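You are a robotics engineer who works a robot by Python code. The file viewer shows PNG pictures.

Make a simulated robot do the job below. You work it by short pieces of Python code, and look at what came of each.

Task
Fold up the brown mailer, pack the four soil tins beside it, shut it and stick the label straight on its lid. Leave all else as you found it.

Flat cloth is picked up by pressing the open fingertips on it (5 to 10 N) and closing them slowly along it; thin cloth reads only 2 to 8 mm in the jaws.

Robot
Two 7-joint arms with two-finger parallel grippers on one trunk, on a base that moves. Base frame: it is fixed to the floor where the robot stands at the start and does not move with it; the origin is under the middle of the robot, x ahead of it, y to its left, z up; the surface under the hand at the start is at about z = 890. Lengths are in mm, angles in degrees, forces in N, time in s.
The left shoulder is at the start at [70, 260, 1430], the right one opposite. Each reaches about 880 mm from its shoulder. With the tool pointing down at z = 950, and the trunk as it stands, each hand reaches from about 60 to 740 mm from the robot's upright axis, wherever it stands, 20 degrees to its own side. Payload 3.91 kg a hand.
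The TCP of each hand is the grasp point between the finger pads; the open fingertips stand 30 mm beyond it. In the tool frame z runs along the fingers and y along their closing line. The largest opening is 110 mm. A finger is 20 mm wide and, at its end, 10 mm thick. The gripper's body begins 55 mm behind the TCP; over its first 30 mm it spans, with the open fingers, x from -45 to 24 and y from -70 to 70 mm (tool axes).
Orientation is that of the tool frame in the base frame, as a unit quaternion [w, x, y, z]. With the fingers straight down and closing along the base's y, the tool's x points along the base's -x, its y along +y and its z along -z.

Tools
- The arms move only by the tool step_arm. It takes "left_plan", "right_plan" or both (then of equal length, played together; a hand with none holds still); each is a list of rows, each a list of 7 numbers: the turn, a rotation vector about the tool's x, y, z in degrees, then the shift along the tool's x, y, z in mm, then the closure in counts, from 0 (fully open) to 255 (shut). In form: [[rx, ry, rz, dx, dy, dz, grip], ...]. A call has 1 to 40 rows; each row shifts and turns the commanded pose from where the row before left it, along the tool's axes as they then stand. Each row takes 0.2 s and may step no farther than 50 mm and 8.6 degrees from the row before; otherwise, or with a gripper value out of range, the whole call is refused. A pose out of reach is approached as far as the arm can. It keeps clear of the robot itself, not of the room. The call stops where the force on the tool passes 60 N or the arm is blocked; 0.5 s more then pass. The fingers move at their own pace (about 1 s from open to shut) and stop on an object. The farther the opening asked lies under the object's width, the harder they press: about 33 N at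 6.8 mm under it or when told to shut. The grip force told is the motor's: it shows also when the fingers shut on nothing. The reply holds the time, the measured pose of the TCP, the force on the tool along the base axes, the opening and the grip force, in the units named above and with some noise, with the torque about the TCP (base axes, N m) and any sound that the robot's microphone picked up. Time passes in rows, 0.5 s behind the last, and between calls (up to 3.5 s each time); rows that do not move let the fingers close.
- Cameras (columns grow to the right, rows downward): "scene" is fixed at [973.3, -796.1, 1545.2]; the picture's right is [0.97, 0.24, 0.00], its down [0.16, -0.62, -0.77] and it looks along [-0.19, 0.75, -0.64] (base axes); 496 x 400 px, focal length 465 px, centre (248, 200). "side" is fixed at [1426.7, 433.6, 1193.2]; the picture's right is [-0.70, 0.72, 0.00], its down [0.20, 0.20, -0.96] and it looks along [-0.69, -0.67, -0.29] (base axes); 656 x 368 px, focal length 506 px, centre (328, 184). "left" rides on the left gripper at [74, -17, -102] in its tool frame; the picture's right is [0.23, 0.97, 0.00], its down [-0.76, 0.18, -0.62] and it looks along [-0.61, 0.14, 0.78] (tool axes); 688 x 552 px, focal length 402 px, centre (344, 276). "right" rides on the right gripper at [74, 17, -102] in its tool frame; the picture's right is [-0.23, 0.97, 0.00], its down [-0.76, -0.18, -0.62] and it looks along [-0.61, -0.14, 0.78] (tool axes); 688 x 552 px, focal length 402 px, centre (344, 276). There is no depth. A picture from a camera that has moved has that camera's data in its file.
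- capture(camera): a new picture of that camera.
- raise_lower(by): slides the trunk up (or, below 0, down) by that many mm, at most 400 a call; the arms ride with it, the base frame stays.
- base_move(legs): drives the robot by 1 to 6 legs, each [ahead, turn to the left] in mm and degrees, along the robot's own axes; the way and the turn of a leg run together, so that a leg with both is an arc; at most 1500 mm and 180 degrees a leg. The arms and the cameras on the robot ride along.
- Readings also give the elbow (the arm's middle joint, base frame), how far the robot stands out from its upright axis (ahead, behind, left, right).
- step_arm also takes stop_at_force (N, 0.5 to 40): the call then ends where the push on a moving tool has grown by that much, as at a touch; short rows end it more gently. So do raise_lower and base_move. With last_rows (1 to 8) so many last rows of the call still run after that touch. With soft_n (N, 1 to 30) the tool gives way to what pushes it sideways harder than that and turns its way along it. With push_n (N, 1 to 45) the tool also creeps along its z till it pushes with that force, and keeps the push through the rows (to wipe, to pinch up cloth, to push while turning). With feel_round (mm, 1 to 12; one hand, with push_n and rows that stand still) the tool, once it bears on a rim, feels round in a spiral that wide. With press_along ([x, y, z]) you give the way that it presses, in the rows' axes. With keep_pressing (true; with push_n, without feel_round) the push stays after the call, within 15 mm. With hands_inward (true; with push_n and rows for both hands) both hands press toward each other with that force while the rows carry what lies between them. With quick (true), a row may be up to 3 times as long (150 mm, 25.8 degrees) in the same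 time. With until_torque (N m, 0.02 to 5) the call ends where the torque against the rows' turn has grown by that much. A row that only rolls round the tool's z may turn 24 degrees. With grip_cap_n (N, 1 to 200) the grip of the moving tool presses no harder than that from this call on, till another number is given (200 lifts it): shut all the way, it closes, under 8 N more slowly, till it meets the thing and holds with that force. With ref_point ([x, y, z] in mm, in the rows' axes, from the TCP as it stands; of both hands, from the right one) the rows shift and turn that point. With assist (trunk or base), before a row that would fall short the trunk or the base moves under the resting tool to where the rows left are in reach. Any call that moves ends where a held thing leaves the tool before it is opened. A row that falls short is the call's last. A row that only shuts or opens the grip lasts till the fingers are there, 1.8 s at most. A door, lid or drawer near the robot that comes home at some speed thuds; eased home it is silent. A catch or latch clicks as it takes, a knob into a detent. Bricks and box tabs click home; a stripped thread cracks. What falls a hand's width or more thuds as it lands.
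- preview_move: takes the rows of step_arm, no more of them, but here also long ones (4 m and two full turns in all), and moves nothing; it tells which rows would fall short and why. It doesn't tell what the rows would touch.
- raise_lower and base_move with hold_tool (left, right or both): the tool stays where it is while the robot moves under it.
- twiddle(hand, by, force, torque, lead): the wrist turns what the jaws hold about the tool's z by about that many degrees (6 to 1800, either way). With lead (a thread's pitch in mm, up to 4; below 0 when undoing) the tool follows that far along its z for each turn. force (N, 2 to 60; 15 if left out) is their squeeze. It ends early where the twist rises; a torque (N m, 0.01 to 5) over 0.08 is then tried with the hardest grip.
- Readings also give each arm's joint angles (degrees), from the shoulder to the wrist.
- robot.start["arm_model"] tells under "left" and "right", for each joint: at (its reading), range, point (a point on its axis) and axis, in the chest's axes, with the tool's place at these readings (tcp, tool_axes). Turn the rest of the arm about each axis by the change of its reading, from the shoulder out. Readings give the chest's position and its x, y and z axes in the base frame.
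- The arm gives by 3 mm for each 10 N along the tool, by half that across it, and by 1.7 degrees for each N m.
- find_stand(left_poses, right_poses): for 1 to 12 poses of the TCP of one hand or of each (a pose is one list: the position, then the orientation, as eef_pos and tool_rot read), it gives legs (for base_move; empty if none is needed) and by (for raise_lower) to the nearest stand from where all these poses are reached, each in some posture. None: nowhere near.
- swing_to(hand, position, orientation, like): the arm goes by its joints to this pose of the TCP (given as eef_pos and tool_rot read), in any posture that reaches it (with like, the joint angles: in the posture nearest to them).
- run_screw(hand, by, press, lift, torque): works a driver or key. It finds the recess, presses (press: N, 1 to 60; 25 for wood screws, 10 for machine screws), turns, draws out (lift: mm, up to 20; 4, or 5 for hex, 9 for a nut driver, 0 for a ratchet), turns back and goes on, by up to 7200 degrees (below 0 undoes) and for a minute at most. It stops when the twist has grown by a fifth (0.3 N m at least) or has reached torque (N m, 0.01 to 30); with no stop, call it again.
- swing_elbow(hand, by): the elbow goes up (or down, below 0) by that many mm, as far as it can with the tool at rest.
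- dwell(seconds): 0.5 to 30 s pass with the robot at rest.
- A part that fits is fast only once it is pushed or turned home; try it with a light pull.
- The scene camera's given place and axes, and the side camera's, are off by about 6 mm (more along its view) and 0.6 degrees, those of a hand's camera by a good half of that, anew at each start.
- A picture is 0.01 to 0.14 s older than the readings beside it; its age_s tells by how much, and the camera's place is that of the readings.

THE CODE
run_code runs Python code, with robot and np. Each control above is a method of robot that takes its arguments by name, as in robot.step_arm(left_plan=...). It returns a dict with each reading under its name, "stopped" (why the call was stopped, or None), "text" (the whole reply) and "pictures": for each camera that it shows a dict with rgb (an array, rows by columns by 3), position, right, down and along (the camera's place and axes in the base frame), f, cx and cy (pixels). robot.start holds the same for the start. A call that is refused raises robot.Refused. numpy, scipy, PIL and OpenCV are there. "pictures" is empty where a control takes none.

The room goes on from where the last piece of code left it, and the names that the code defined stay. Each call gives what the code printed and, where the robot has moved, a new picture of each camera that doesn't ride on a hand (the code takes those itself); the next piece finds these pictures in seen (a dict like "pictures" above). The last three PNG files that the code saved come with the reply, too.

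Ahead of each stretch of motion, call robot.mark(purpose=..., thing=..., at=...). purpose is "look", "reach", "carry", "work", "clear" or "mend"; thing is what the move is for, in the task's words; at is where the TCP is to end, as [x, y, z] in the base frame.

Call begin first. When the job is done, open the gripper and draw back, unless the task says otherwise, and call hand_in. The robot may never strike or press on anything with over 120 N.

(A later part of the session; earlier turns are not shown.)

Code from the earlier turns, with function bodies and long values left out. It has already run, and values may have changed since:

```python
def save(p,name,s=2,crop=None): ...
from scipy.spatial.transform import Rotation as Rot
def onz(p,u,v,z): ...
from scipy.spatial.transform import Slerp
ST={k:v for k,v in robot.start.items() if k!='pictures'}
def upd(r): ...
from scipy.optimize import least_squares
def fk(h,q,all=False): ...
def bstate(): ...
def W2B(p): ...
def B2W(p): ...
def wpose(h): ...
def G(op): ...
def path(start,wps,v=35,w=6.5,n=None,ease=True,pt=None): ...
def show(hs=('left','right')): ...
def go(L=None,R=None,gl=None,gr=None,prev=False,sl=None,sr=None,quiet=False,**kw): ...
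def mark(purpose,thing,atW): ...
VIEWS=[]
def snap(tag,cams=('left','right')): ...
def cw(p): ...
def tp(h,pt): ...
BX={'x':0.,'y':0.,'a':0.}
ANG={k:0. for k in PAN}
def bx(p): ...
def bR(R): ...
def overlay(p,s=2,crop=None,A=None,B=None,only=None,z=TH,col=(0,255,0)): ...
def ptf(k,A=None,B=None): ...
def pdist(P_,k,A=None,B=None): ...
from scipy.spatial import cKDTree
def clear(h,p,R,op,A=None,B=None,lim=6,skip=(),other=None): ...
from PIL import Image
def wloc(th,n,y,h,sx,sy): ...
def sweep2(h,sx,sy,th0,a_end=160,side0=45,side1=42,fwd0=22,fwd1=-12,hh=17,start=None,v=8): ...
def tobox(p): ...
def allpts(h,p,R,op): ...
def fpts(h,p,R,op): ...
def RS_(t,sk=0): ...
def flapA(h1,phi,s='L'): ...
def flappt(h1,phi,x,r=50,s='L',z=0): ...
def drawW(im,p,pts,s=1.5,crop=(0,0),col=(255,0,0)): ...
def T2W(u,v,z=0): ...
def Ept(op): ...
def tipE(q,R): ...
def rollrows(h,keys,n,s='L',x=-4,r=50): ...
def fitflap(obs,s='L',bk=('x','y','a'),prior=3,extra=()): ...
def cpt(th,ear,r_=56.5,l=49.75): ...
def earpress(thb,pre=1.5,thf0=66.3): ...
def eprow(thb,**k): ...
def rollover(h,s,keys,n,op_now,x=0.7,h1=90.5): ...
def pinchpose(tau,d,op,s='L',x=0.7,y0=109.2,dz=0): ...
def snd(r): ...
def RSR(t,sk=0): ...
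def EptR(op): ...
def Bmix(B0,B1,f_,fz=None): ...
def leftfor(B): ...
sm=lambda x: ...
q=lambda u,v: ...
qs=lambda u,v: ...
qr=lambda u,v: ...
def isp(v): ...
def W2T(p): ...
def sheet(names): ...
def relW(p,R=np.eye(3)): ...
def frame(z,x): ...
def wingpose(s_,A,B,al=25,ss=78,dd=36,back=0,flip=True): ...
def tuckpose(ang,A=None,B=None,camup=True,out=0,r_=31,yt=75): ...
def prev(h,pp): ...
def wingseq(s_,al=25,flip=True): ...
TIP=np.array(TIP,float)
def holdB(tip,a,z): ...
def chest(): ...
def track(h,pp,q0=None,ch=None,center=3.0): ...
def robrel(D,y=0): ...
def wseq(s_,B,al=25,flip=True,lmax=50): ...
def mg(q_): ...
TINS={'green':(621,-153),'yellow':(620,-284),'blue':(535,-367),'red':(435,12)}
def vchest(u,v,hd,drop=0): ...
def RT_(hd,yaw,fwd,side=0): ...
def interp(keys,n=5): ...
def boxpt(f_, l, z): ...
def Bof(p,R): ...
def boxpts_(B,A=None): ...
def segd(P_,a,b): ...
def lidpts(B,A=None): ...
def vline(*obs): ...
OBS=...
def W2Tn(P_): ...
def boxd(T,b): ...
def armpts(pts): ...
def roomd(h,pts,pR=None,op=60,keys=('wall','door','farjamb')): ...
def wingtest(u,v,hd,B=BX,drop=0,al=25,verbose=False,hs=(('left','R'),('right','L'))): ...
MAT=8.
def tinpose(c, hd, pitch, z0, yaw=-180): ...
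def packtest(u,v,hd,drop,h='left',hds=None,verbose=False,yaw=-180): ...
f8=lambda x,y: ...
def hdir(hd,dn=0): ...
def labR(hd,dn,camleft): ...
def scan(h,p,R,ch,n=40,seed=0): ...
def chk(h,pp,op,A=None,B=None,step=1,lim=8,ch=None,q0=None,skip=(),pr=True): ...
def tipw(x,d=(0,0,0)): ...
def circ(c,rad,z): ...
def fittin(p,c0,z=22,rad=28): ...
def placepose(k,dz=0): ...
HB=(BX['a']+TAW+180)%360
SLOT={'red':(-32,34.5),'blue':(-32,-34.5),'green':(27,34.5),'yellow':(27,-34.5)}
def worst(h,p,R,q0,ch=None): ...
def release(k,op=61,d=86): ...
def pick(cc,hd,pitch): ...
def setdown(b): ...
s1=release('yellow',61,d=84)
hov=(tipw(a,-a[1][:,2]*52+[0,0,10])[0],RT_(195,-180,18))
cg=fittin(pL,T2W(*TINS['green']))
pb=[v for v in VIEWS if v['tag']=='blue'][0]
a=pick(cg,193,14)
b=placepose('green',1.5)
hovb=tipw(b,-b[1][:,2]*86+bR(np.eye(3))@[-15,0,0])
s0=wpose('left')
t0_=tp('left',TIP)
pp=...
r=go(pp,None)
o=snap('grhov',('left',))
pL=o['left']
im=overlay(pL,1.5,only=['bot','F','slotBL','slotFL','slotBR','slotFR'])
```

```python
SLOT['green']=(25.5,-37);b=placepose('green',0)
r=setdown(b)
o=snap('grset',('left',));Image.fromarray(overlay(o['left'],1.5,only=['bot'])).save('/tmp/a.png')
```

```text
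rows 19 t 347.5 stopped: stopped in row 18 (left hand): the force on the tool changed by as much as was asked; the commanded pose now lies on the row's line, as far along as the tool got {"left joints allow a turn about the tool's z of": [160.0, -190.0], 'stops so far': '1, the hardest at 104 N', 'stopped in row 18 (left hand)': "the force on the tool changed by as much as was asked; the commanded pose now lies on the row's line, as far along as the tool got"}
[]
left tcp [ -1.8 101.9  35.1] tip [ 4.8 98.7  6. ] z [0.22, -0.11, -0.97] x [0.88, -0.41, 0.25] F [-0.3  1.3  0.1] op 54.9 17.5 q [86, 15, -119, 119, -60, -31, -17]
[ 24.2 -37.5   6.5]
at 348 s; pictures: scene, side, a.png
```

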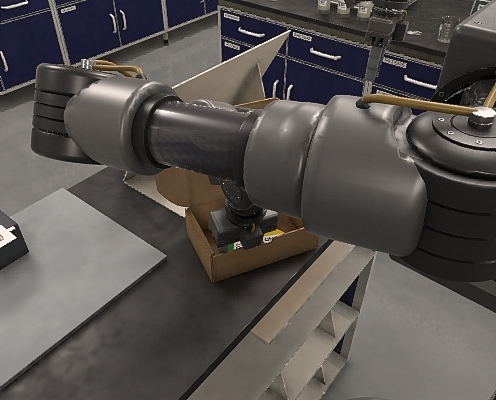

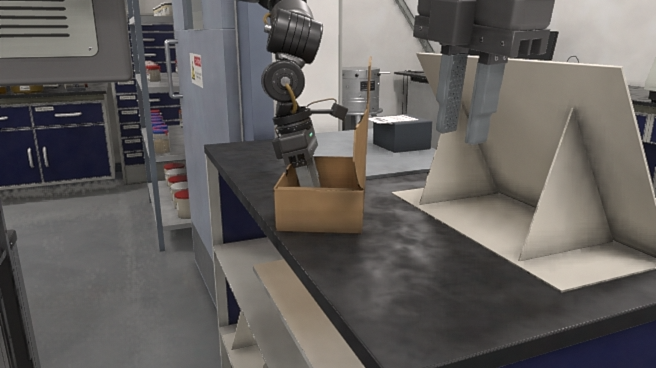

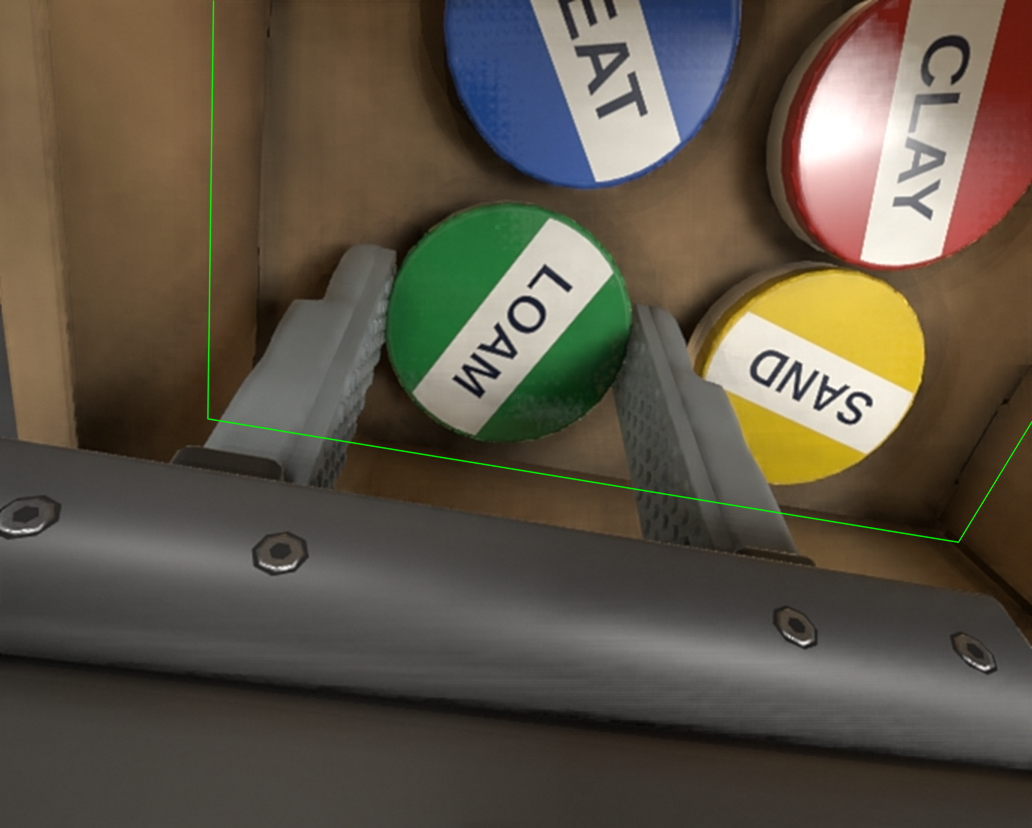

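```python
bT=W2T([BX['x'],BX['y'],0]);XS=(bT[0]-600*np.cos(np.radians(HB)),bT[1]-600*np.sin(np.radians(HB)),HB);print(bT,XS)
chX=vchest(*XS)
def tuckpose(ang,A=None,B=None,a=90,flip=True,out=0,r_=31,yt=75):
    # right hand at the +Y end; a: tilt from the tuck's radial line
    A=dict(ANG if A is None else A,tuck=ang);Rk,t=ptf('tuck',A,B);a=np.radians(a)
    z=np.array([np.cos(a),-np.sin(a),0]);x=np.array([-np.sin(a),-np.cos(a),0])*(1 if flip else -1)
    R=Rk@frame(z,x);return Rk@np.array([-264-r_,yt,1.35])+t-R@(TIP+[0,0,out]),R
qR=np.array(ST['right_joint angles'],float)
for a_ in (45,60,75,90):
  for fl in (True,False):
    seq=[tuckpose(x,a=a_,flip=fl) for x in (0,20,40,60,80,95,108)]
    sols=scan('right',*seq[0],chX,10)
    for s_ in sols[:3]:
        t_=track('right',seq,s_[0],chX)
        print(a_,fl,t_[0][0].round(0).astype(int).tolist(),t_[-1][0].round(0).astype(int).tolist(),'e',round(max(x[1] for x in t_),1),'m',int(min(mg(x[0]).min() for x in t_)))
```

```text
[814.4 186.1   0. ] (np.float64(1348.2613800116665), np.float64(-87.8146700887063), 152.84000000000003)
45 True [87, 19, -107, 55, -40, 42, -127] [52, 10, -147, 28, 84, -9, -172] e 41.8 m 0
45 True [88, 19, -110, 56, -36, 43, -123] [52, 10, -147, 28, 84, -9, -172] e 41.8 m 0
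45 True [55, -19, 29, 58, 28, -113, 62] [59, -23, 102, 56, 81, -115, -129] e 44.5 m 0
45 False [85, 18, -101, 52, -47, 40, 47] [34, 28, -72, 76, 27, 21, -52] e 0.0 m 36
45 False [83, 17, -94, 49, -54, 37, 41] [33, 28, -71, 76, 25, 21, -53] e 0.0 m 29
45 False [60, -21, 60, 53, -43, -114, -65] [57, -17, 147, 40, -84, -102, -172] e 49.4 m 0
60 True [80, 23, -103, 53, -27, 50, -125] [58, 14, -147, 36, 81, 6, -172] e 13.4 m 0
60 True [63, -1, 61, 12, -75, -89, 144] [67, -23, 137, 65, -39, -114, -32] e 18.0 m 0
60 True [58, -20, 49, 54, 23, -113, 58] [57, -23, 91, 57, 60, -115, -103] e 17.3 m 0
60 False [78, 22, -98, 51, -35, 49, 49] [40, 30, -73, 69, 13, 35, -50] e 0.0 m 45
60 False [76, 20, -87, 45, -50, 46, 36] [39, 29, -69, 69, 9, 35, -53] e 0.0 m 33
60 False [63, 0, 60, 12, -75, -87, -36] [59, -14, 147, 40, -84, -115, -172] e 18.0 m 0
75 True [72, 23, -100, 47, -11, 61, -119] [52, 11, -121, 14, 78, 46, -161] e 0.0 m 1
75 True [61, -1, 81, 11, -60, -95, 123] [48, -1, 96, 8, -78, -83, 20] e 11.5 m 0
75 True [61, -18, 69, 46, 14, -113, 58] [59, -23, 96, 57, 15, -115, -63] e 11.2 m 0
75 False [72, 23, -99, 47, -13, 61, 59] [50, 28, -82, 57, 7, 51, -47] e 0.0 m 44
75 False [70, 19, -85, 38, -41, 60, 36] [48, 27, -75, 57, -3, 51, -54] e 0.0 m 36
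75 False [61, -1, 81, 10, -60, -95, -57] [48, -1, 95, 7, -78, -82, -160] e 11.5 m 0
90 True [62, 17, -92, 32, 7, 75, -110] [50, 4, -88, 2, 59, 91, -172] e 34.1 m 0
90 True [59, -2, 96, 11, -35, -101, 95] [54, -2, 98, 10, -44, -101, -8] e 0.0 m 5
90 True [64, -10, 83, 27, 22, -109, 46] [62, -3, 82, 11, 44, -102, -87] e 0.0 m 1
90 False [62, 17, -91, 32, 5, 75, 69] [58, 19, -96, 35, 21, 73, -30] e 0.0 m 30
90 False [63, 17, -86, 30, -15, 76, 52] [58, 20, -94, 37, 11, 72, -39] e 0.0 m 28
90 False [59, -3, 96, 12, -35, -101, -85] [51, -1, 98, 6, -60, -100, -172] e 33.6 m 0
at 348 s; pictures: none, as the robot has not moved
```

```python
def drive(st,legs,n=8):
    u,v,h=st;out=[]
    for d,th in legs:
        for i in range(n):
            hm=np.radians(h+th/n/2);u+=d/n*np.cos(hm);v+=d/n*np.sin(hm);h+=th/n;out.append((u,v,h))
    return out
st0=bstate()
def res_(x): e=drive(st0,[(-50,x[0]),(x[1],0),(0,x[2])])[-1];return np.array(e)-np.array(XS)
x_=least_squares(res_,[-70,-300,45]).x;LEGS=[[-50,round(x_[0],1)],[round(x_[1]),0],[0,round(x_[2],1)]];print(LEGS)
s0=wpose('left');tr=(bx([48,-62,200]),RT_(HB,-235,8))
ppL=[s0]+path(s0,[tipw(s0,-s0[1][:,2]*35),tipw(s0,-s0[1][:,2]*82),tr],v=32,pt=TIP)
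t_=chk('left',ppL,61);prev('left',ppL)
# sweep with trunk raised
cN,AN=chest();rl={}
for h,(p,R),q_,op in (('left',ppL[-1],t_[-1][0],30),('right',wpose('right'),ST['right_joint angles'],26)):
    P_,r_=armpts(B2W(fk(h,q_,True)[2]@AN.T+cN));g_=allpts(h,p,R,op)[::6]
    P_=np.vstack([P_,g_]);r_=np.r_[r_,np.zeros(len(g_))];rl[h]=((W2B(P_)-cN)@AN,r_)
for st in drive(st0,LEGS,4):
    c2,A2=vchest(*st);out=[]
    for h in rl:
        P_=B2W(rl[h][0]@A2.T+c2);r_=rl[h][1];T=W2Tn(P_)
        out.append((h,{k:int((boxd(T,OBS[k])-r_).min()) for k in ('wall','farjamb','stand')},int((pdist(P_,'tuck')-r_).min()),T[:,:2].max(0).round(0).tolist()))
    print(np.round(st),out)
```

```text
[[-50, np.float64(-76.5)], [-303, 0], [0, np.float64(50.1)]]
0 [819. 142.   7.] q [83, 17, -114, 119, -66, -32, -18] e 0.0 arm-box 49 arm-room 166 hand-room 304 [('f+', 'bot', 1.6), ('f-', 'bot', 1.4)]
1 [823. 140.  23.] q [85, 17, -114, 122, -67, -31, -15] e 0.0 arm-box 65 arm-room 169 hand-room 307 []
2 [827. 137.  43.] q [89, 16, -115, 125, -67, -29, -11] e 0.0 arm-box 86 arm-room 173 hand-room 312 []
3 [834. 134.  69.] q [94, 16, -116, 130, -67, -26, -6] e 0.0 arm-box 103 arm-room 182 hand-room 320 []
4 [837. 131.  90.] q [98, 16, -115, 132, -66, -24, -5] e 0.0 arm-box 107 arm-room 186 hand-room 324 []
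5 [836. 129. 108.] q [101, 16, -115, 133, -66, -20, -10] e 0.0 arm-box 107 arm-room 185 hand-room 325 []
6 [836. 126. 126.] q [104, 17, -114, 134, -66, -17, -16] e 0.0 arm-box 108 arm-room 183 hand-room 327 []
7 [836. 123. 144.] q [106, 18, -113, 135, -65, -13, -22] e 0.0 arm-box 111 arm-room 183 hand-room 327 []
8 [835. 120. 160.] q [109, 19, -112, 135, -65, -9, -28] e 0.0 arm-box 115 arm-room 184 hand-room 329 []
9 [835. 118. 173.] q [111, 20, -111, 135, -65, -6, -35] e 0.0 arm-box 119 arm-room 186 hand-room 330 []
10 [834. 116. 184.] q [113, 20, -111, 135, -65, -3, -41] e 0.0 arm-box 123 arm-room 187 hand-room 332 []
11 [833. 113. 192.] q [114, 21, -110, 135, -65, -1, -47] e 0.0 arm-box 125 arm-room 188 hand-room 333 []
12 [831. 112. 197.] q [115, 21, -110, 134, -65, 0, -52] e 0.0 arm-box 127 arm-room 187 hand-room 333 []
13 [830. 110. 199.] q [115, 21, -110, 134, -65, 1, -57] e 0.0 arm-box 127 arm-room 187 hand-room 333 []
14 [829. 109. 200.] q [115, 21, -110, 133, -65, 2, -61] e 0.0 arm-box 126 arm-room 185 hand-room 333 []
left 15 every row is in reach
[1258.  235.  160.] [('left', {'wall': 388, 'farjamb': 767, 'stand': 164}, 56, [1103.0, 344.0]), ('right', {'wall': 989, 'farjamb': 1017, 'stand': 339}, 420, [1281.0, 862.0])]
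[1269.  229.  141.] [('left', {'wall': 495, 'farjamb': 843, 'stand': 204}, 121, [1050.0, 472.0]), ('right', {'wall': 1012, 'farjamb': 949, 'stand': 517}, 558, [1417.0, 849.0])]
[1277.  219.  122.] [('left', {'wall': 551, 'farjamb': 910, 'stand': 285}, 239, [1022.0, 572.0]), ('right', {'wall': 1012, 'farjamb': 862, 'stand': 688}, 673, [1618.0, 861.0])]
[1282.  208.  103.] [('left', {'wall': 622, 'farjamb': 964, 'stand': 375}, 297, [1150.0, 633.0]), ('right', {'wall': 987, 'farjamb': 764, 'stand': 847}, 718, [1777.0, 801.0])]
[1298.  134.  103.] [('left', {'wall': 558, 'farjamb': 904, 'stand': 385}, 312, [1167.0, 559.0]), ('right', {'wall': 946, 'farjamb': 689, 'stand': 858}, 734, [1794.0, 728.0])]
[1315.   60.  103.] [('left', {'wall': 497, 'farjamb': 847, 'stand': 395}, 310, [1184.0, 485.0]), ('right', {'wall': 910, 'farjamb': 614, 'stand': 874}, 756, [1811.0, 654.0])]
[1332.  -14.  103.] [('left', {'wall': 440, 'farjamb': 793, 'stand': 405}, 304, [1200.0, 411.0]), ('right', {'wall': 878, 'farjamb': 539, 'stand': 890}, 763, [1827.0, 580.0])]
[1348.  -88.  103.] [('left', {'wall': 388, 'farjamb': 742, 'stand': 416}, 315, [1217.0, 338.0]), ('right', {'wall': 852, 'farjamb': 464, 'stand': 907}, 766, [1844.0, 506.0])]
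[1348.  -88.  115.] [('left', {'wall': 346, 'farjamb': 713, 'stand': 381}, 253, [1132.0, 294.0]), ('right', {'wall': 851, 'farjamb': 522, 'stand': 799}, 666, [1748.0, 544.0])]
[1348.  -88.  128.] [('left', {'wall': 302, 'farjamb': 676, 'stand': 325}, 221, [1100.0, 234.0]), ('right', {'wall': 840, 'farjamb': 577, 'stand': 686}, 561, [1633.0, 555.0])]
[1348.  -88.  140.] [('left', {'wall': 230, 'farjamb': 633, 'stand': 291}, 220, [1128.0, 159.0]), ('right', {'wall': 821, 'farjamb': 627, 'stand': 557}, 455, [1504.0, 534.0])]
[1348.  -88.  153.] [('left', {'wall': 133, 'farjamb': 583, 'stand': 304}, 245, [1167.0, 74.0]), ('right', {'wall': 794, 'farjamb': 671, 'stand': 440}, 345, [1405.0, 542.0])]
at 348 s; pictures: scene, side
```

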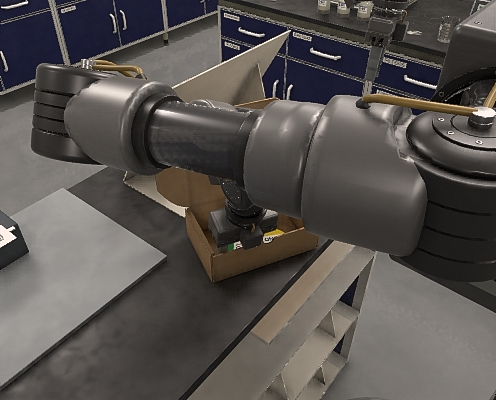

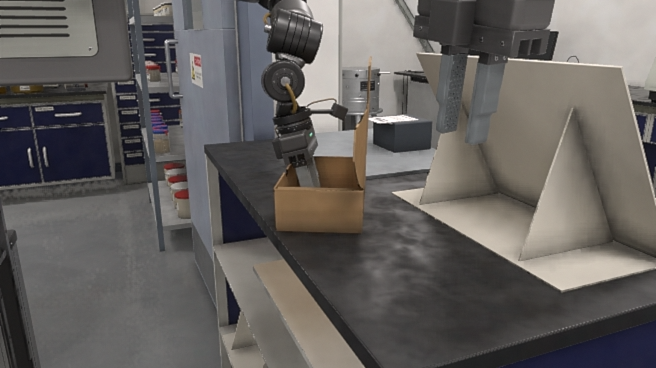

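```python
mark('clear','green soil tin',ppL[-1][0])
n=len(ppL);gl=[G(61)]*5+list(np.linspace(G(58),G(26),n-5))
r=go(ppL,None,gl=gl);snd(r)
o=snap('packed',('left',));save(o['left'],'/tmp/a.png',1.5)
wl=wingpose('R',ANG,BX);mark('reach','lid wings of the mailer',wl[0])
r=upd(robot.raise_lower(by=100));print(r['stopped'],ST['trunk travel left (down, up)']);show();print(ST['stands out'],W2T(B2W(ST['left_elbow'])).round(0))
```

```text
rows 15 t 351.4 stopped: None {"left joints allow a turn about the tool's z of": [110.0, -230.0], 'stops so far': '1, the hardest at 104 N'}
left tcp [-10.6 131.1 228.8] tip [ -7.  129.6 199.1] z [0.12, -0.05, -0.99] x [0.18, -0.98, 0.07] F [0.3 0.  0.9] op 25.8 0.1 q [112, 21, -106, 133, -70, 2, -60]
right tcp [  12.2 -347.1  234.2] tip [  12.3 -343.   204.5] z [0.0, 0.14, -0.99] x [0.97, 0.26, 0.04] F [ 0.5  0.  -0.4] op 26.2 0.1 q [117, 59, -114, 127, -74, 14, -36]
[]
None [-936.0, 4.0]
left tcp [-10.3 130.9 327.4] tip [ -6.8 129.3 297.7] z [0.12, -0.05, -0.99] x [0.18, -0.98, 0.07] F [-0.4 -0.5 -0.6] op 25.8 0.1 q [113, 21, -107, 133, -69, 2, -60]
right tcp [  13.8 -348.4  334.2] tip [  13.8 -344.3  304.5] z [0.0, 0.14, -0.99] x [0.97, 0.26, 0.04] F [-0.2  0.8 -0.2] op 26.2 0.2 q [117, 59, -114, 127, -74, 14, -36]
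[519.0, 284.0, 442.0, 644.0] [ 830. -126.  667.]
at 353 s; pictures: scene, side, a.png
```

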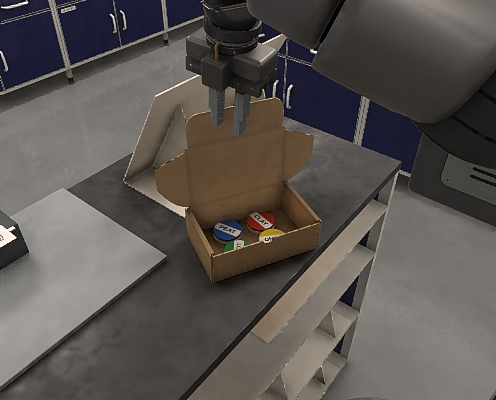

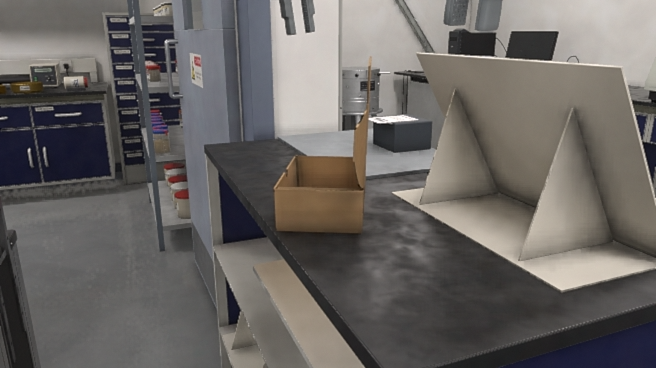

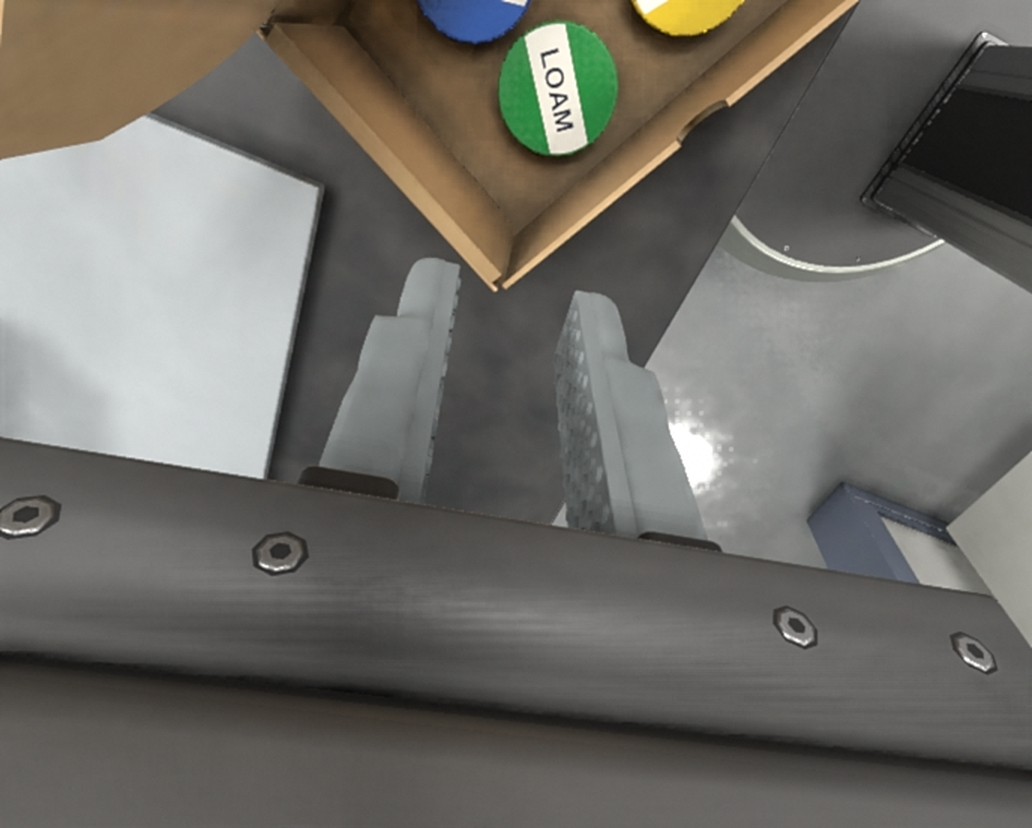

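```python
c_=cw(o['left'])
for uv in [(808,520),(843,484),(947,530),(1030,453)]: print(uv,W2T(onz(c_,uv[0]/1.5,uv[1]/1.5,-891.3)).round(0))
o2=snap('pre-drive',('right','left'));save(o2['right'],'/tmp/a.png',1.5);save(o2['left'],'/tmp/b.png',1.5)
```

```text
(808, 520) [1786. -587. -891.]
(843, 484) [1791. -455. -891.]
(947, 530) [2102. -469. -891.]
(1030, 453) [2097. -208. -891.]
at 353 s; pictures: a.png, b.png
```

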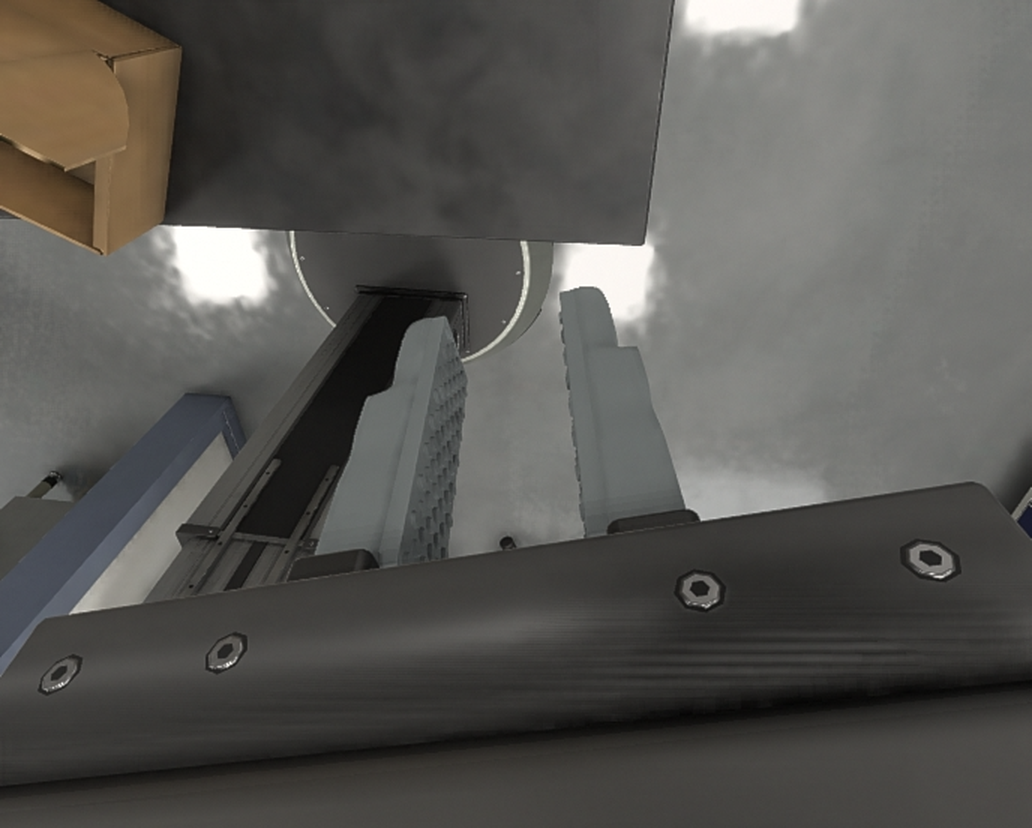

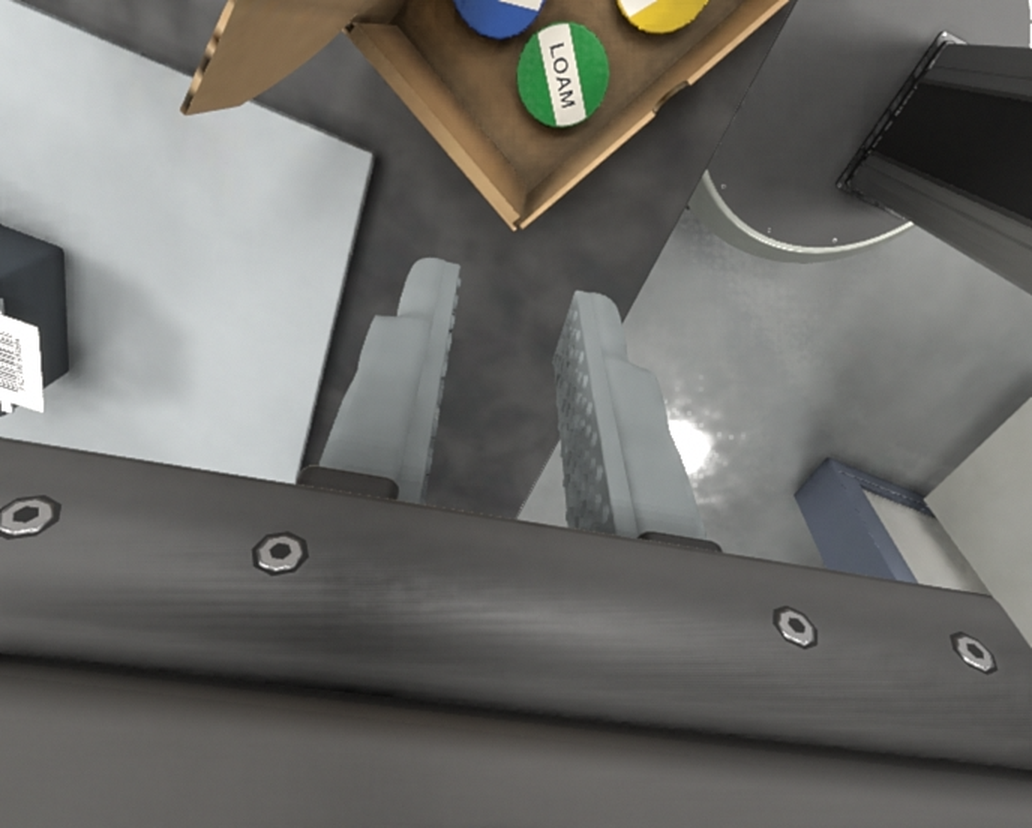

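```python
r=upd(robot.base_move(legs=[[-50,-76.5],[-303,0],[0,50.1]]));print(r['stopped'],bstate(),XS,ST['t']);snd(r);show()
print(tobox(tp('left',TIP)).round(0),tobox(tp('right',TIP)).round(0),ST['stands out'])
o=snap('X',('left','right','scene','side'))
Image.fromarray(overlay(o['scene'],4,(130,70,350,300))).save('/tmp/a.png');Image.fromarray(np.hstack([overlay(o['left'],1),overlay(o['right'],1)])).save('/tmp/b.png')
```

```text
None (np.float64(1356.0), np.float64(-89.3), 154.0) (np.float64(1348.2613800116665), np.float64(-87.8146700887063), 152.84000000000003) 361.1
[]
left tcp [-112.5  259.4  327.8] tip [-109.7  256.4  298.1] z [0.09, -0.1, -0.99] x [-0.25, -0.96, 0.07] F [-0.7 -0.   0.6] op 25.8 0.1 q [113, 21, -107, 133, -69, 2, -60]
right tcp [-295.1 -182.7  335.2] tip [-293.3 -179.   305.5] z [0.06, 0.13, -0.99] x [0.98, -0.17, 0.04] F [-0.   0.8  1. ] op 26.2 0.1 q [117, 59, -114, 127, -74, 14, -36]
[ 194. -134.  299.] [180. 339. 306.] [518.0, 284.0, 441.0, 644.0]
at 361 s; pictures: scene, side, a.png, b.png
```

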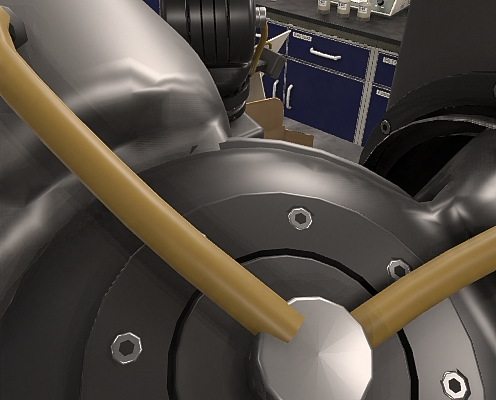

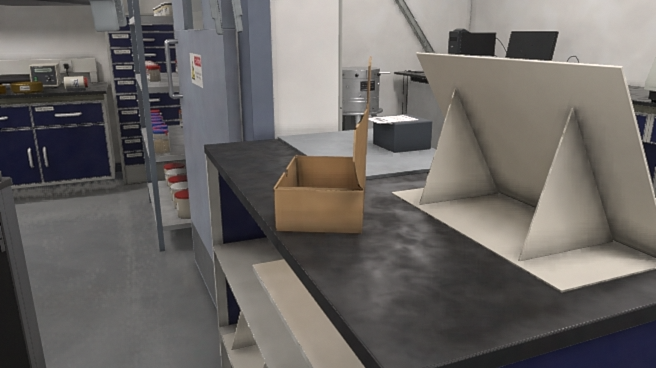

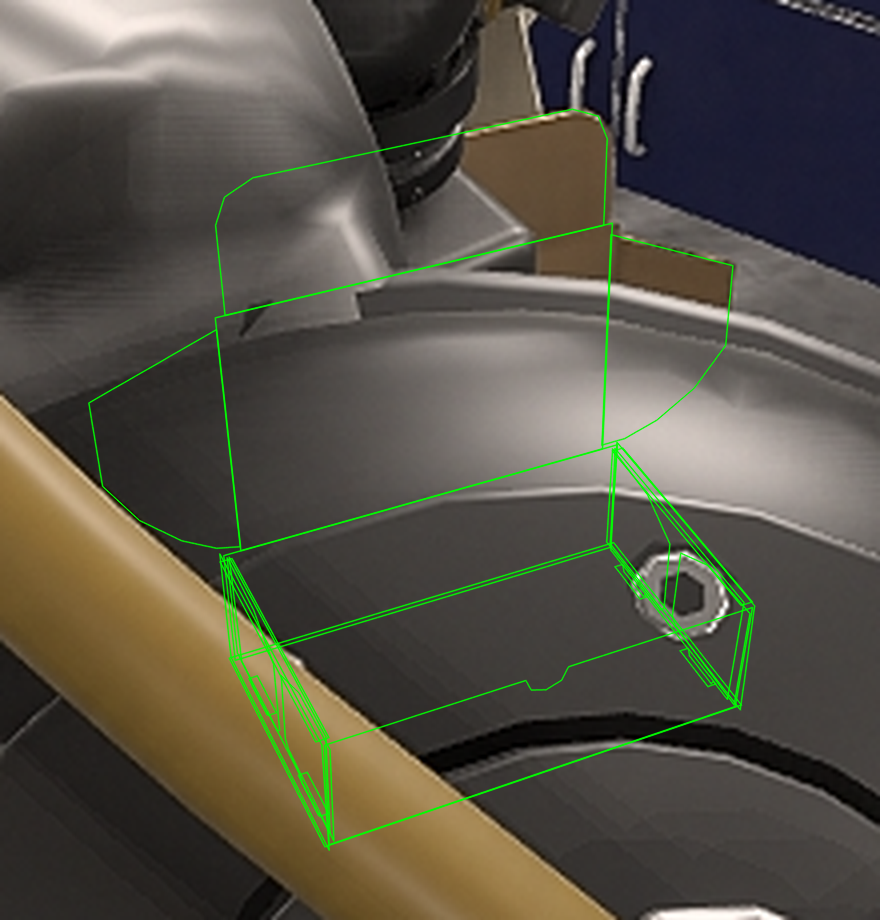

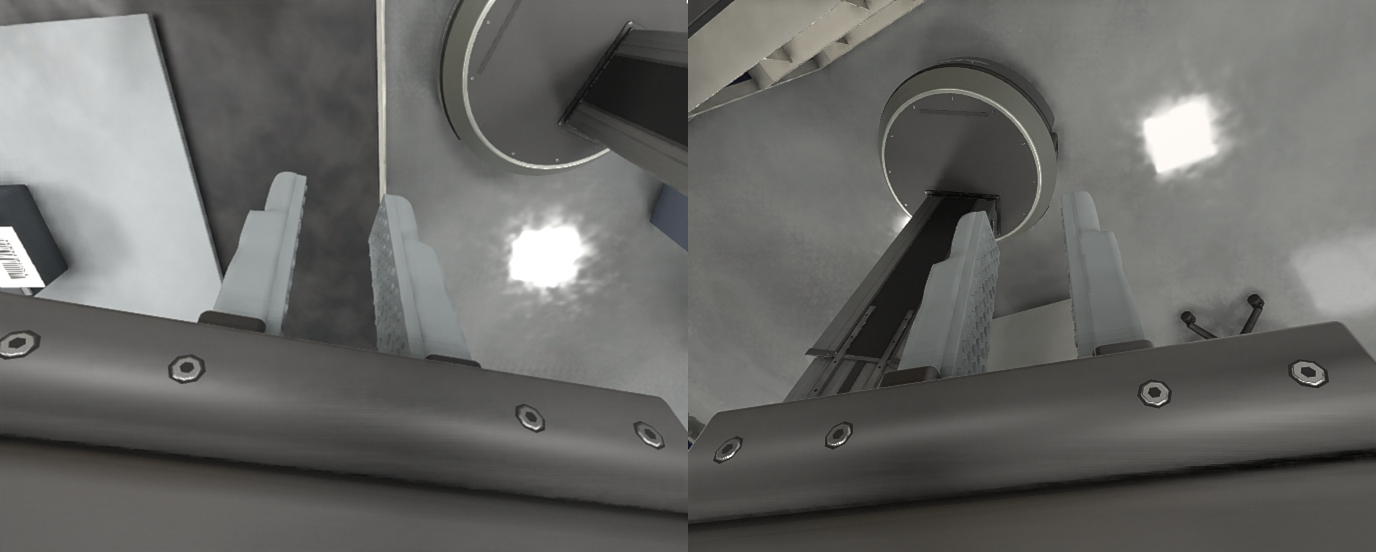

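```python
def two(ppL,ppR,opL,opR,A=None,step=1):
    n=max(len(ppL),len(ppR));f_=lambda pp,i:pp[min(i,len(pp)-1)]
    print('hands',[int(cKDTree(allpts('left',*f_(ppL,i),opL)[::2]).query(allpts('right',*f_(ppR,i),opR)[::2])[0].min()) for i in range(0,n,step)])
wl=wingpose('R',ANG,BX,back=58);tk=tuckpose(0,a=45,flip=False,out=52)
print(tobox(tipw(wl)[0]).round(0),tobox(tipw(tk)[0]).round(0))
sL=wpose('left');sR=wpose('right')
ppL=path(sL,[(bx([10,-165,255]),Slerp([0,1],Rot.from_matrix([sL[1],wl[1]]))(0.75).as_matrix()),tipw(wl)],n=17,pt=TIP)
ppR=path(sR,[(bx([-15,175,300]),Slerp([0,1],Rot.from_matrix([sR[1],tk[1]]))(0.75).as_matrix()),tipw(tk)],n=17,pt=TIP)
tL=chk('left',ppL,24,step=2);tR=chk('right',ppR,24,step=2);two(ppL,ppR,24,24)
try: go(ppL,ppR,prev=True)
except Exception as e: print(e)
g1=wingpose('R',ANG,BX);print(clear('left',*g1,24,lim=15));
for th in (0,30,60,90,108):
    g2=tuckpose(th,a=45,flip=False);A_=dict(ANG,tuck=th);print(th,clear('right',*g2,3,A_,lim=15,skip=('tuck',),other=('left',*g1,3)),clear('left',*g1,3,A_,lim=25,skip=('wR',)))
```

```text
[ -70. -157.  200.] [-73. 112. 267.]
0 [914. -19. 298.] q [114, 22, -110, 131, -65, 3, -64] e 0.0 arm-box 298 arm-room 120 hand-room 353 []
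2 [884. -13. 296.] q [112, 26, -110, 125, -65, 4, -75] e 0.0 arm-box 275 arm-room 96 hand-room 343 []
4 [849.  -3. 290.] q [109, 29, -109, 117, -64, 6, -86] e 0.0 arm-box 248 arm-room 78 hand-room 337 []
6 [813.   8. 280.] q [105, 31, -108, 107, -63, 9, -98] e 0.0 arm-box 219 arm-room 71 hand-room 327 []
8 [778.  22. 267.] q [102, 30, -107, 96, -61, 14, -109] e 0.0 arm-box 193 arm-room 76 hand-room 299 []
10 [745.  36. 254.] q [99, 28, -108, 84, -59, 20, -118] e 0.0 arm-box 170 arm-room 91 hand-room 276 []
12 [718.  51. 236.] q [97, 24, -111, 72, -57, 26, -125] e 0.0 arm-box 149 arm-room 118 hand-room 258 []
14 [696.  66. 217.] q [94, 19, -114, 60, -55, 33, -131] e 0.0 arm-box 132 arm-room 124 hand-room 240 []
16 [680.  79. 200.] q [93, 14, -120, 49, -51, 41, -133] e 0.0 arm-box 120 arm-room 104 hand-room 225 []
0 [1116.  404.  306.] q [116, 57, -113, 123, -73, 16, -33] e 0.0 arm-box 369 arm-room 474 hand-room 769 []
2 [1083.  398.  306.] q [114, 52, -113, 115, -72, 21, -27] e 0.0 arm-box 340 arm-room 439 hand-room 743 []
4 [1042.  391.  305.] q [111, 47, -112, 104, -70, 27, -19] e 0.0 arm-box 309 arm-room 398 hand-room 710 []
6 [997. 381. 304.] q [107, 42, -111, 94, -68, 33, -9] e 0.0 arm-box 278 arm-room 356 hand-room 675 []
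8 [951. 369. 303.] q [104, 37, -109, 83, -65, 38, 2] e 0.0 arm-box 249 arm-room 316 hand-room 639 []
10 [906. 356. 301.] q [100, 33, -107, 73, -63, 42, 14] e 0.0 arm-box 223 arm-room 280 hand-room 606 []
12 [864. 343. 297.] q [96, 29, -104, 65, -60, 43, 26] e 0.0 arm-box 198 arm-room 247 hand-room 575 []
14 [828. 330. 282.] q [91, 26, -100, 59, -57, 42, 36] e 0.0 arm-box 168 arm-room 215 hand-room 544 []
16 [801. 319. 267.] q [88, 23, -96, 54, -55, 40, 43] e 0.0 arm-box 142 arm-room 190 hand-room 518 []
hands [329, 331, 331, 329, 325, 321, 318, 315, 313, 311, 308, 296, 283, 271, 261, 251, 243]
PREVIEW 17 every row is in reach
[('f+', 'wR', 10.6), ('f-', 'wR', 10.6)]
0 [] []
30 [] []
60 [] []
90 [] []
108 [] []
at 361 s; pictures: scene, side
```

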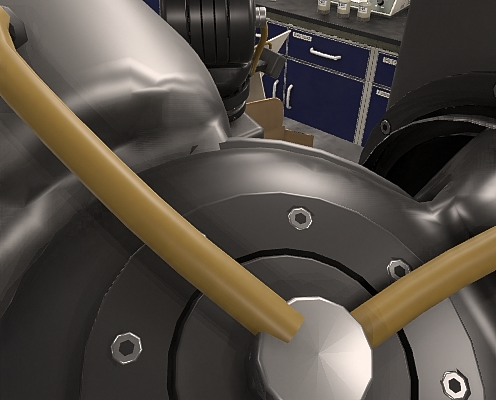

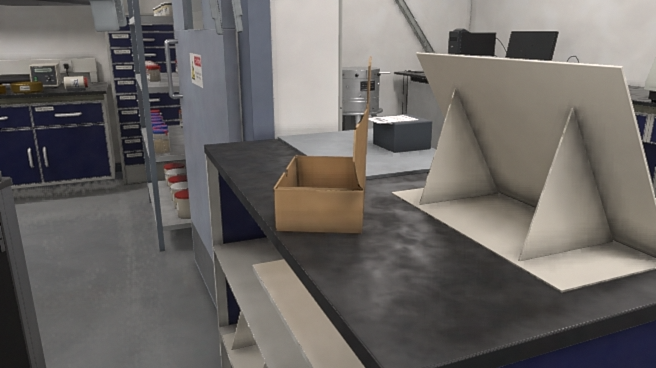

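```python
mark('reach','lid wing and tuck flap of the mailer',tuckpose(0,a=45,flip=False)[0])
r=go(ppL,ppR,gl=G(24),gr=G(24));snd(r);print(W2T(B2W(ST['left_elbow'])).round(0))
o=snap('pg',('left','right','side'))
Image.fromarray(overlay(o['left'],2,only=['lid','tuck','wR','B','sR','F'])).save('/tmp/a.png');Image.fromarray(overlay(o['right'],2,only=['lid','tuck','wL','wR','B','sL','F'])).save('/tmp/b.png')
```

```text
rows 17 t 365.7 stopped: None {"left joints allow a turn about the tool's z of": [60.0, -340.0], "right joints allow a turn about the tool's z of": [150.0, -260.0], 'stops so far': '1, the hardest at 104 N'}
left tcp [145.  180.6 227.7] tip [138.9 169.5 200.5] z [-0.2, -0.37, -0.91] x [-0.37, -0.83, 0.42] F [-0.   0.2  0.4] op 23.9 0.0 q [93, 14, -120, 50, -50, 40, -133]
right tcp [ 24.5 -96.1 291.2] tip [ 32.8 -76.6 270. ] z [0.28, 0.65, -0.71] x [-0.32, -0.63, -0.71] F [-0.2 -0.4  0.3] op 24.1 0.0 q [86, 22, -90, 50, -62, 38, 38]
[]
[ 813. -185.  536.]
at 366 s; pictures: scene, side, a.png, b.png
```

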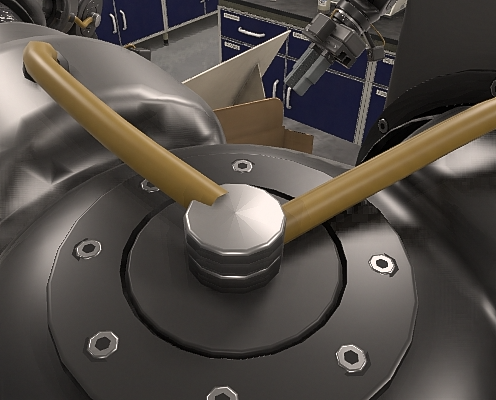

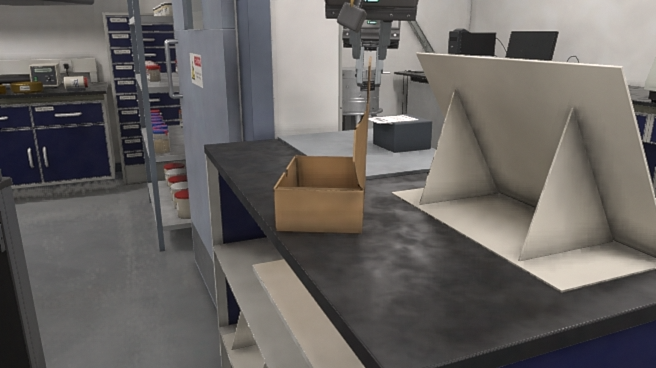

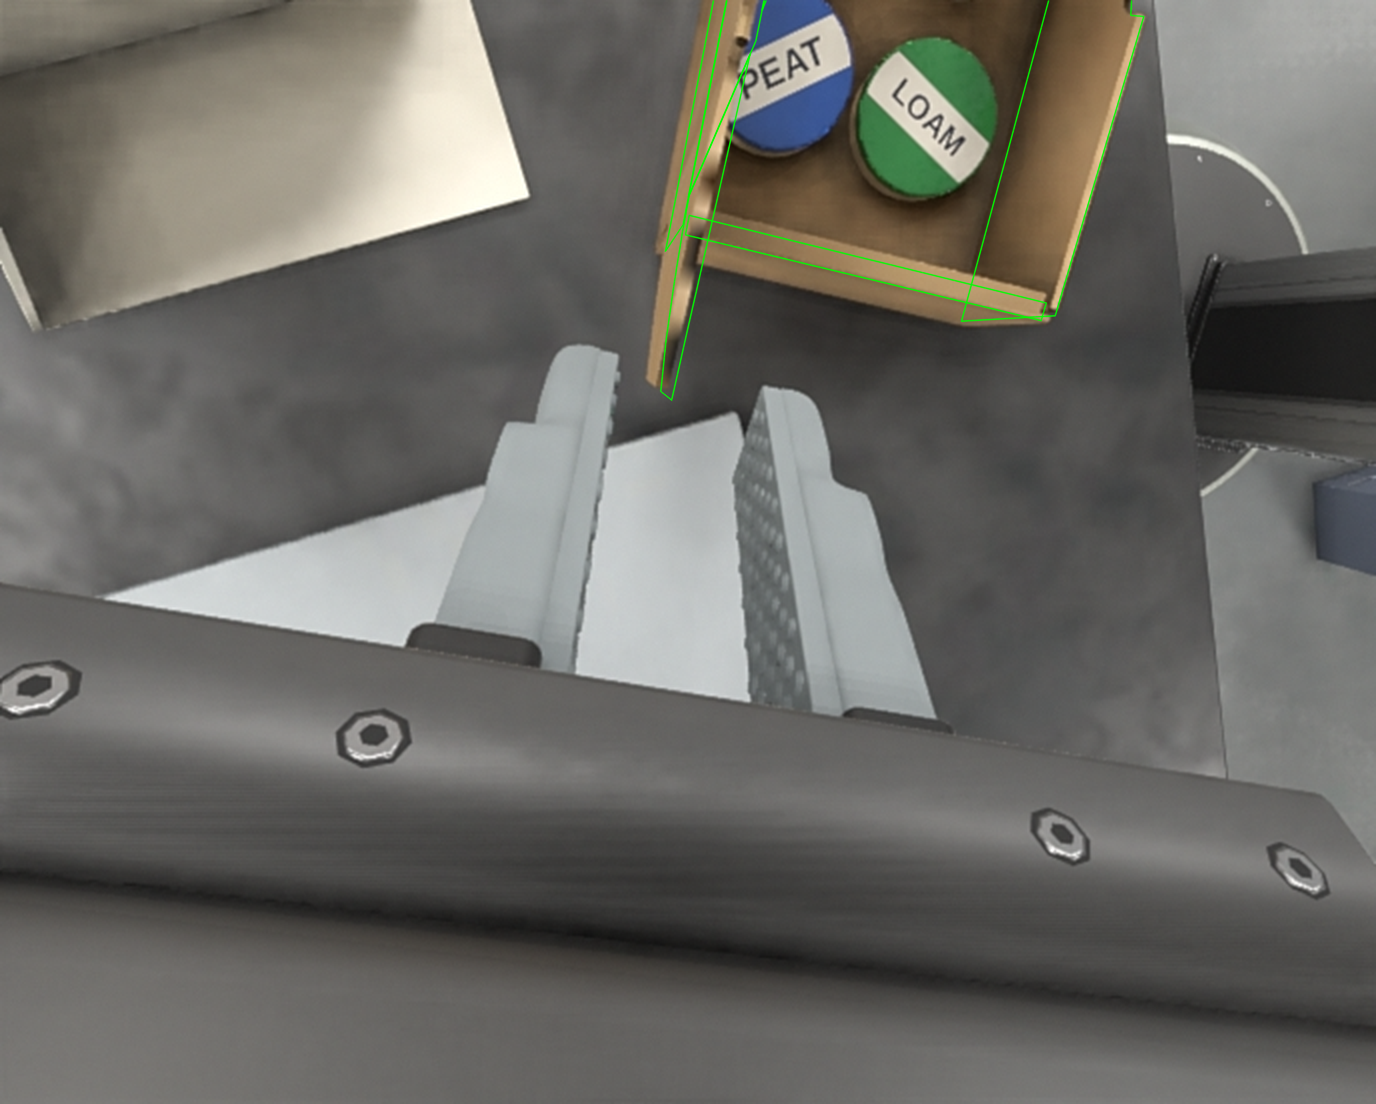

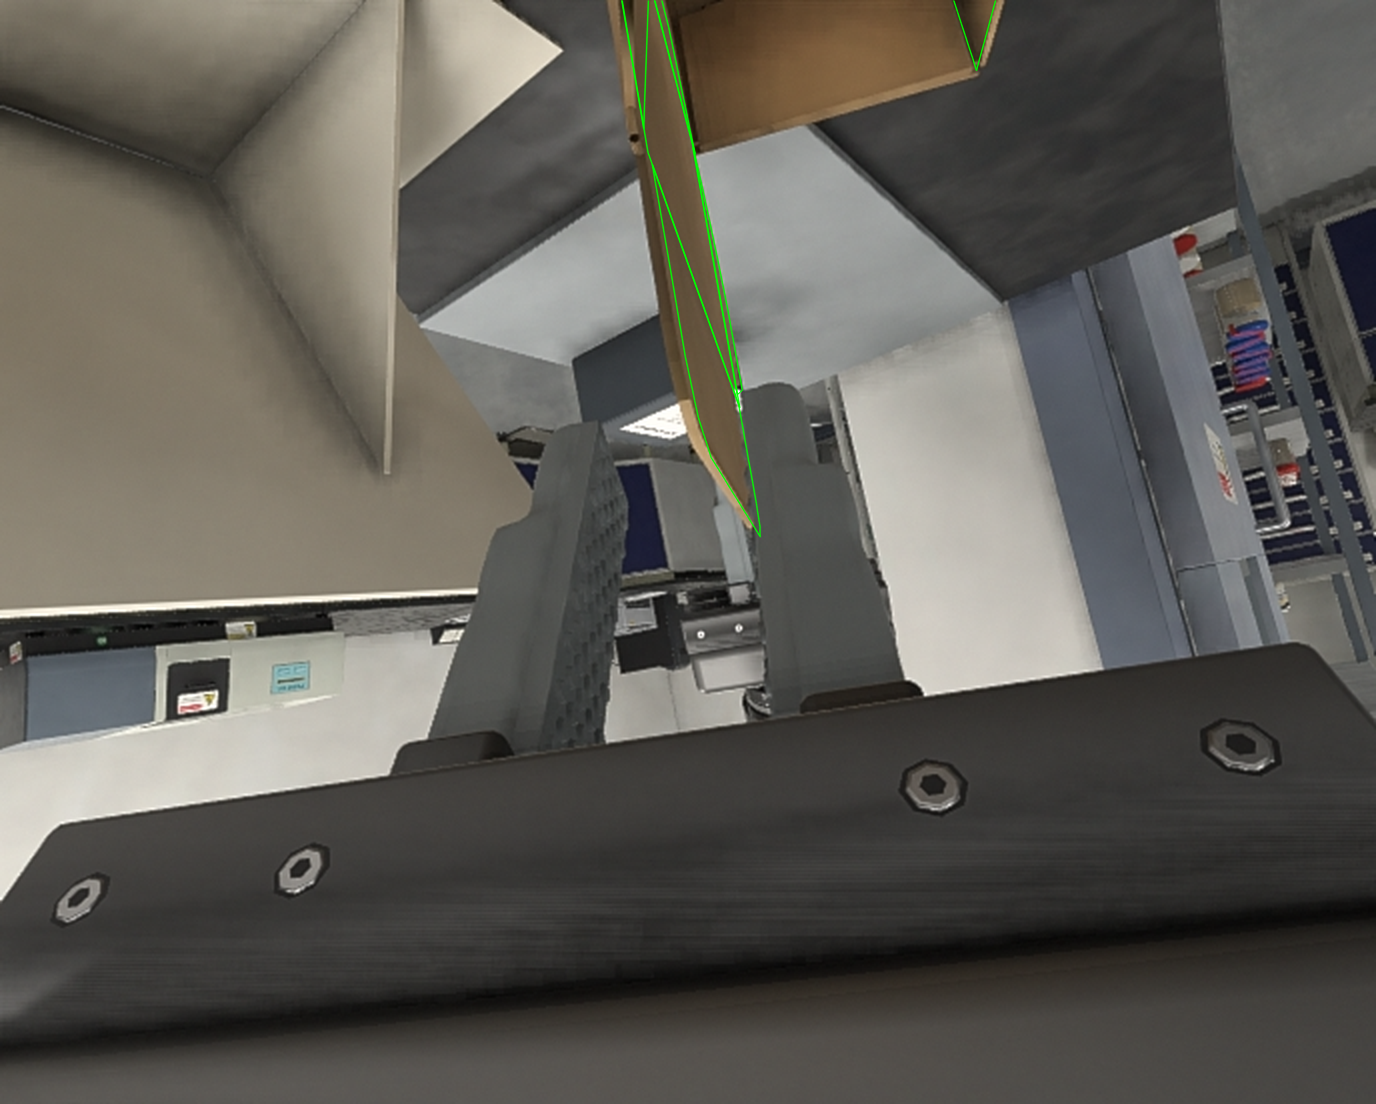

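```python
gL=wingpose('R',ANG,BX);gR=tuckpose(0,a=45,flip=False)
ppL=path(wpose('left'),[tipw(gL)],n=5,pt=TIP);ppR=path(wpose('right'),[tipw(gR)],n=5,pt=TIP)
gg=[G(24),G(22),G(20),G(16),G(12),255]
r=go(ppL+[ppL[-1]],ppR+[ppR[-1]],gl=gg,gr=gg,grip_cap_n=22);snd(r)
print(tobox(tp('left',TIP)).round(1),tobox(tipw(gL)[0]).round(1),tobox(tp('right',TIP)).round(1),tobox(tipw(gR)[0]).round(1),ST['left_wrist_torque'],ST['right_wrist_torque'])
o=snap('pinch',('left','right','side'))
Image.fromarray(np.hstack([overlay(o['left'],1,only=['lid','tuck','wR','B','sR','F']),overlay(o['right'],1,only=['lid','tuck','wL','wR','B','sL','F'])])).save('/tmp/b.png')
```

```text
rows 6 t 367.6 stopped: None {"left joints allow a turn about the tool's z of": [60.0, -330.0], "right joints allow a turn about the tool's z of": [170.0, -260.0], 'stops so far': '1, the hardest at 104 N'}
left tcp [135.  155.9 174.3] tip [129.  144.7 147.1] z [-0.2, -0.37, -0.91] x [-0.36, -0.83, 0.42] F [-1.5 -1.5  0.5] op 2.4 24.6 q [87, 10, -121, 44, -46, 39, -132]
right tcp [ 36.2 -62.4 250. ] tip [ 44.4 -42.8 228.8] z [0.27, 0.65, -0.71] x [-0.32, -0.63, -0.71] F [1.7 1.5 0.9] op 2.8 16.8 q [82, 18, -90, 48, -58, 34, 39]
[]
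[ -69.9 -131.1  147.6] [ -68.8 -132.5  147.8] [-70.6  75.2 229.1] [-71.4  75.  230.3] [0.0, 0.11, -0.04] [0.01, 0.01, -0.01]
at 368 s; pictures: scene, side, b.png
```

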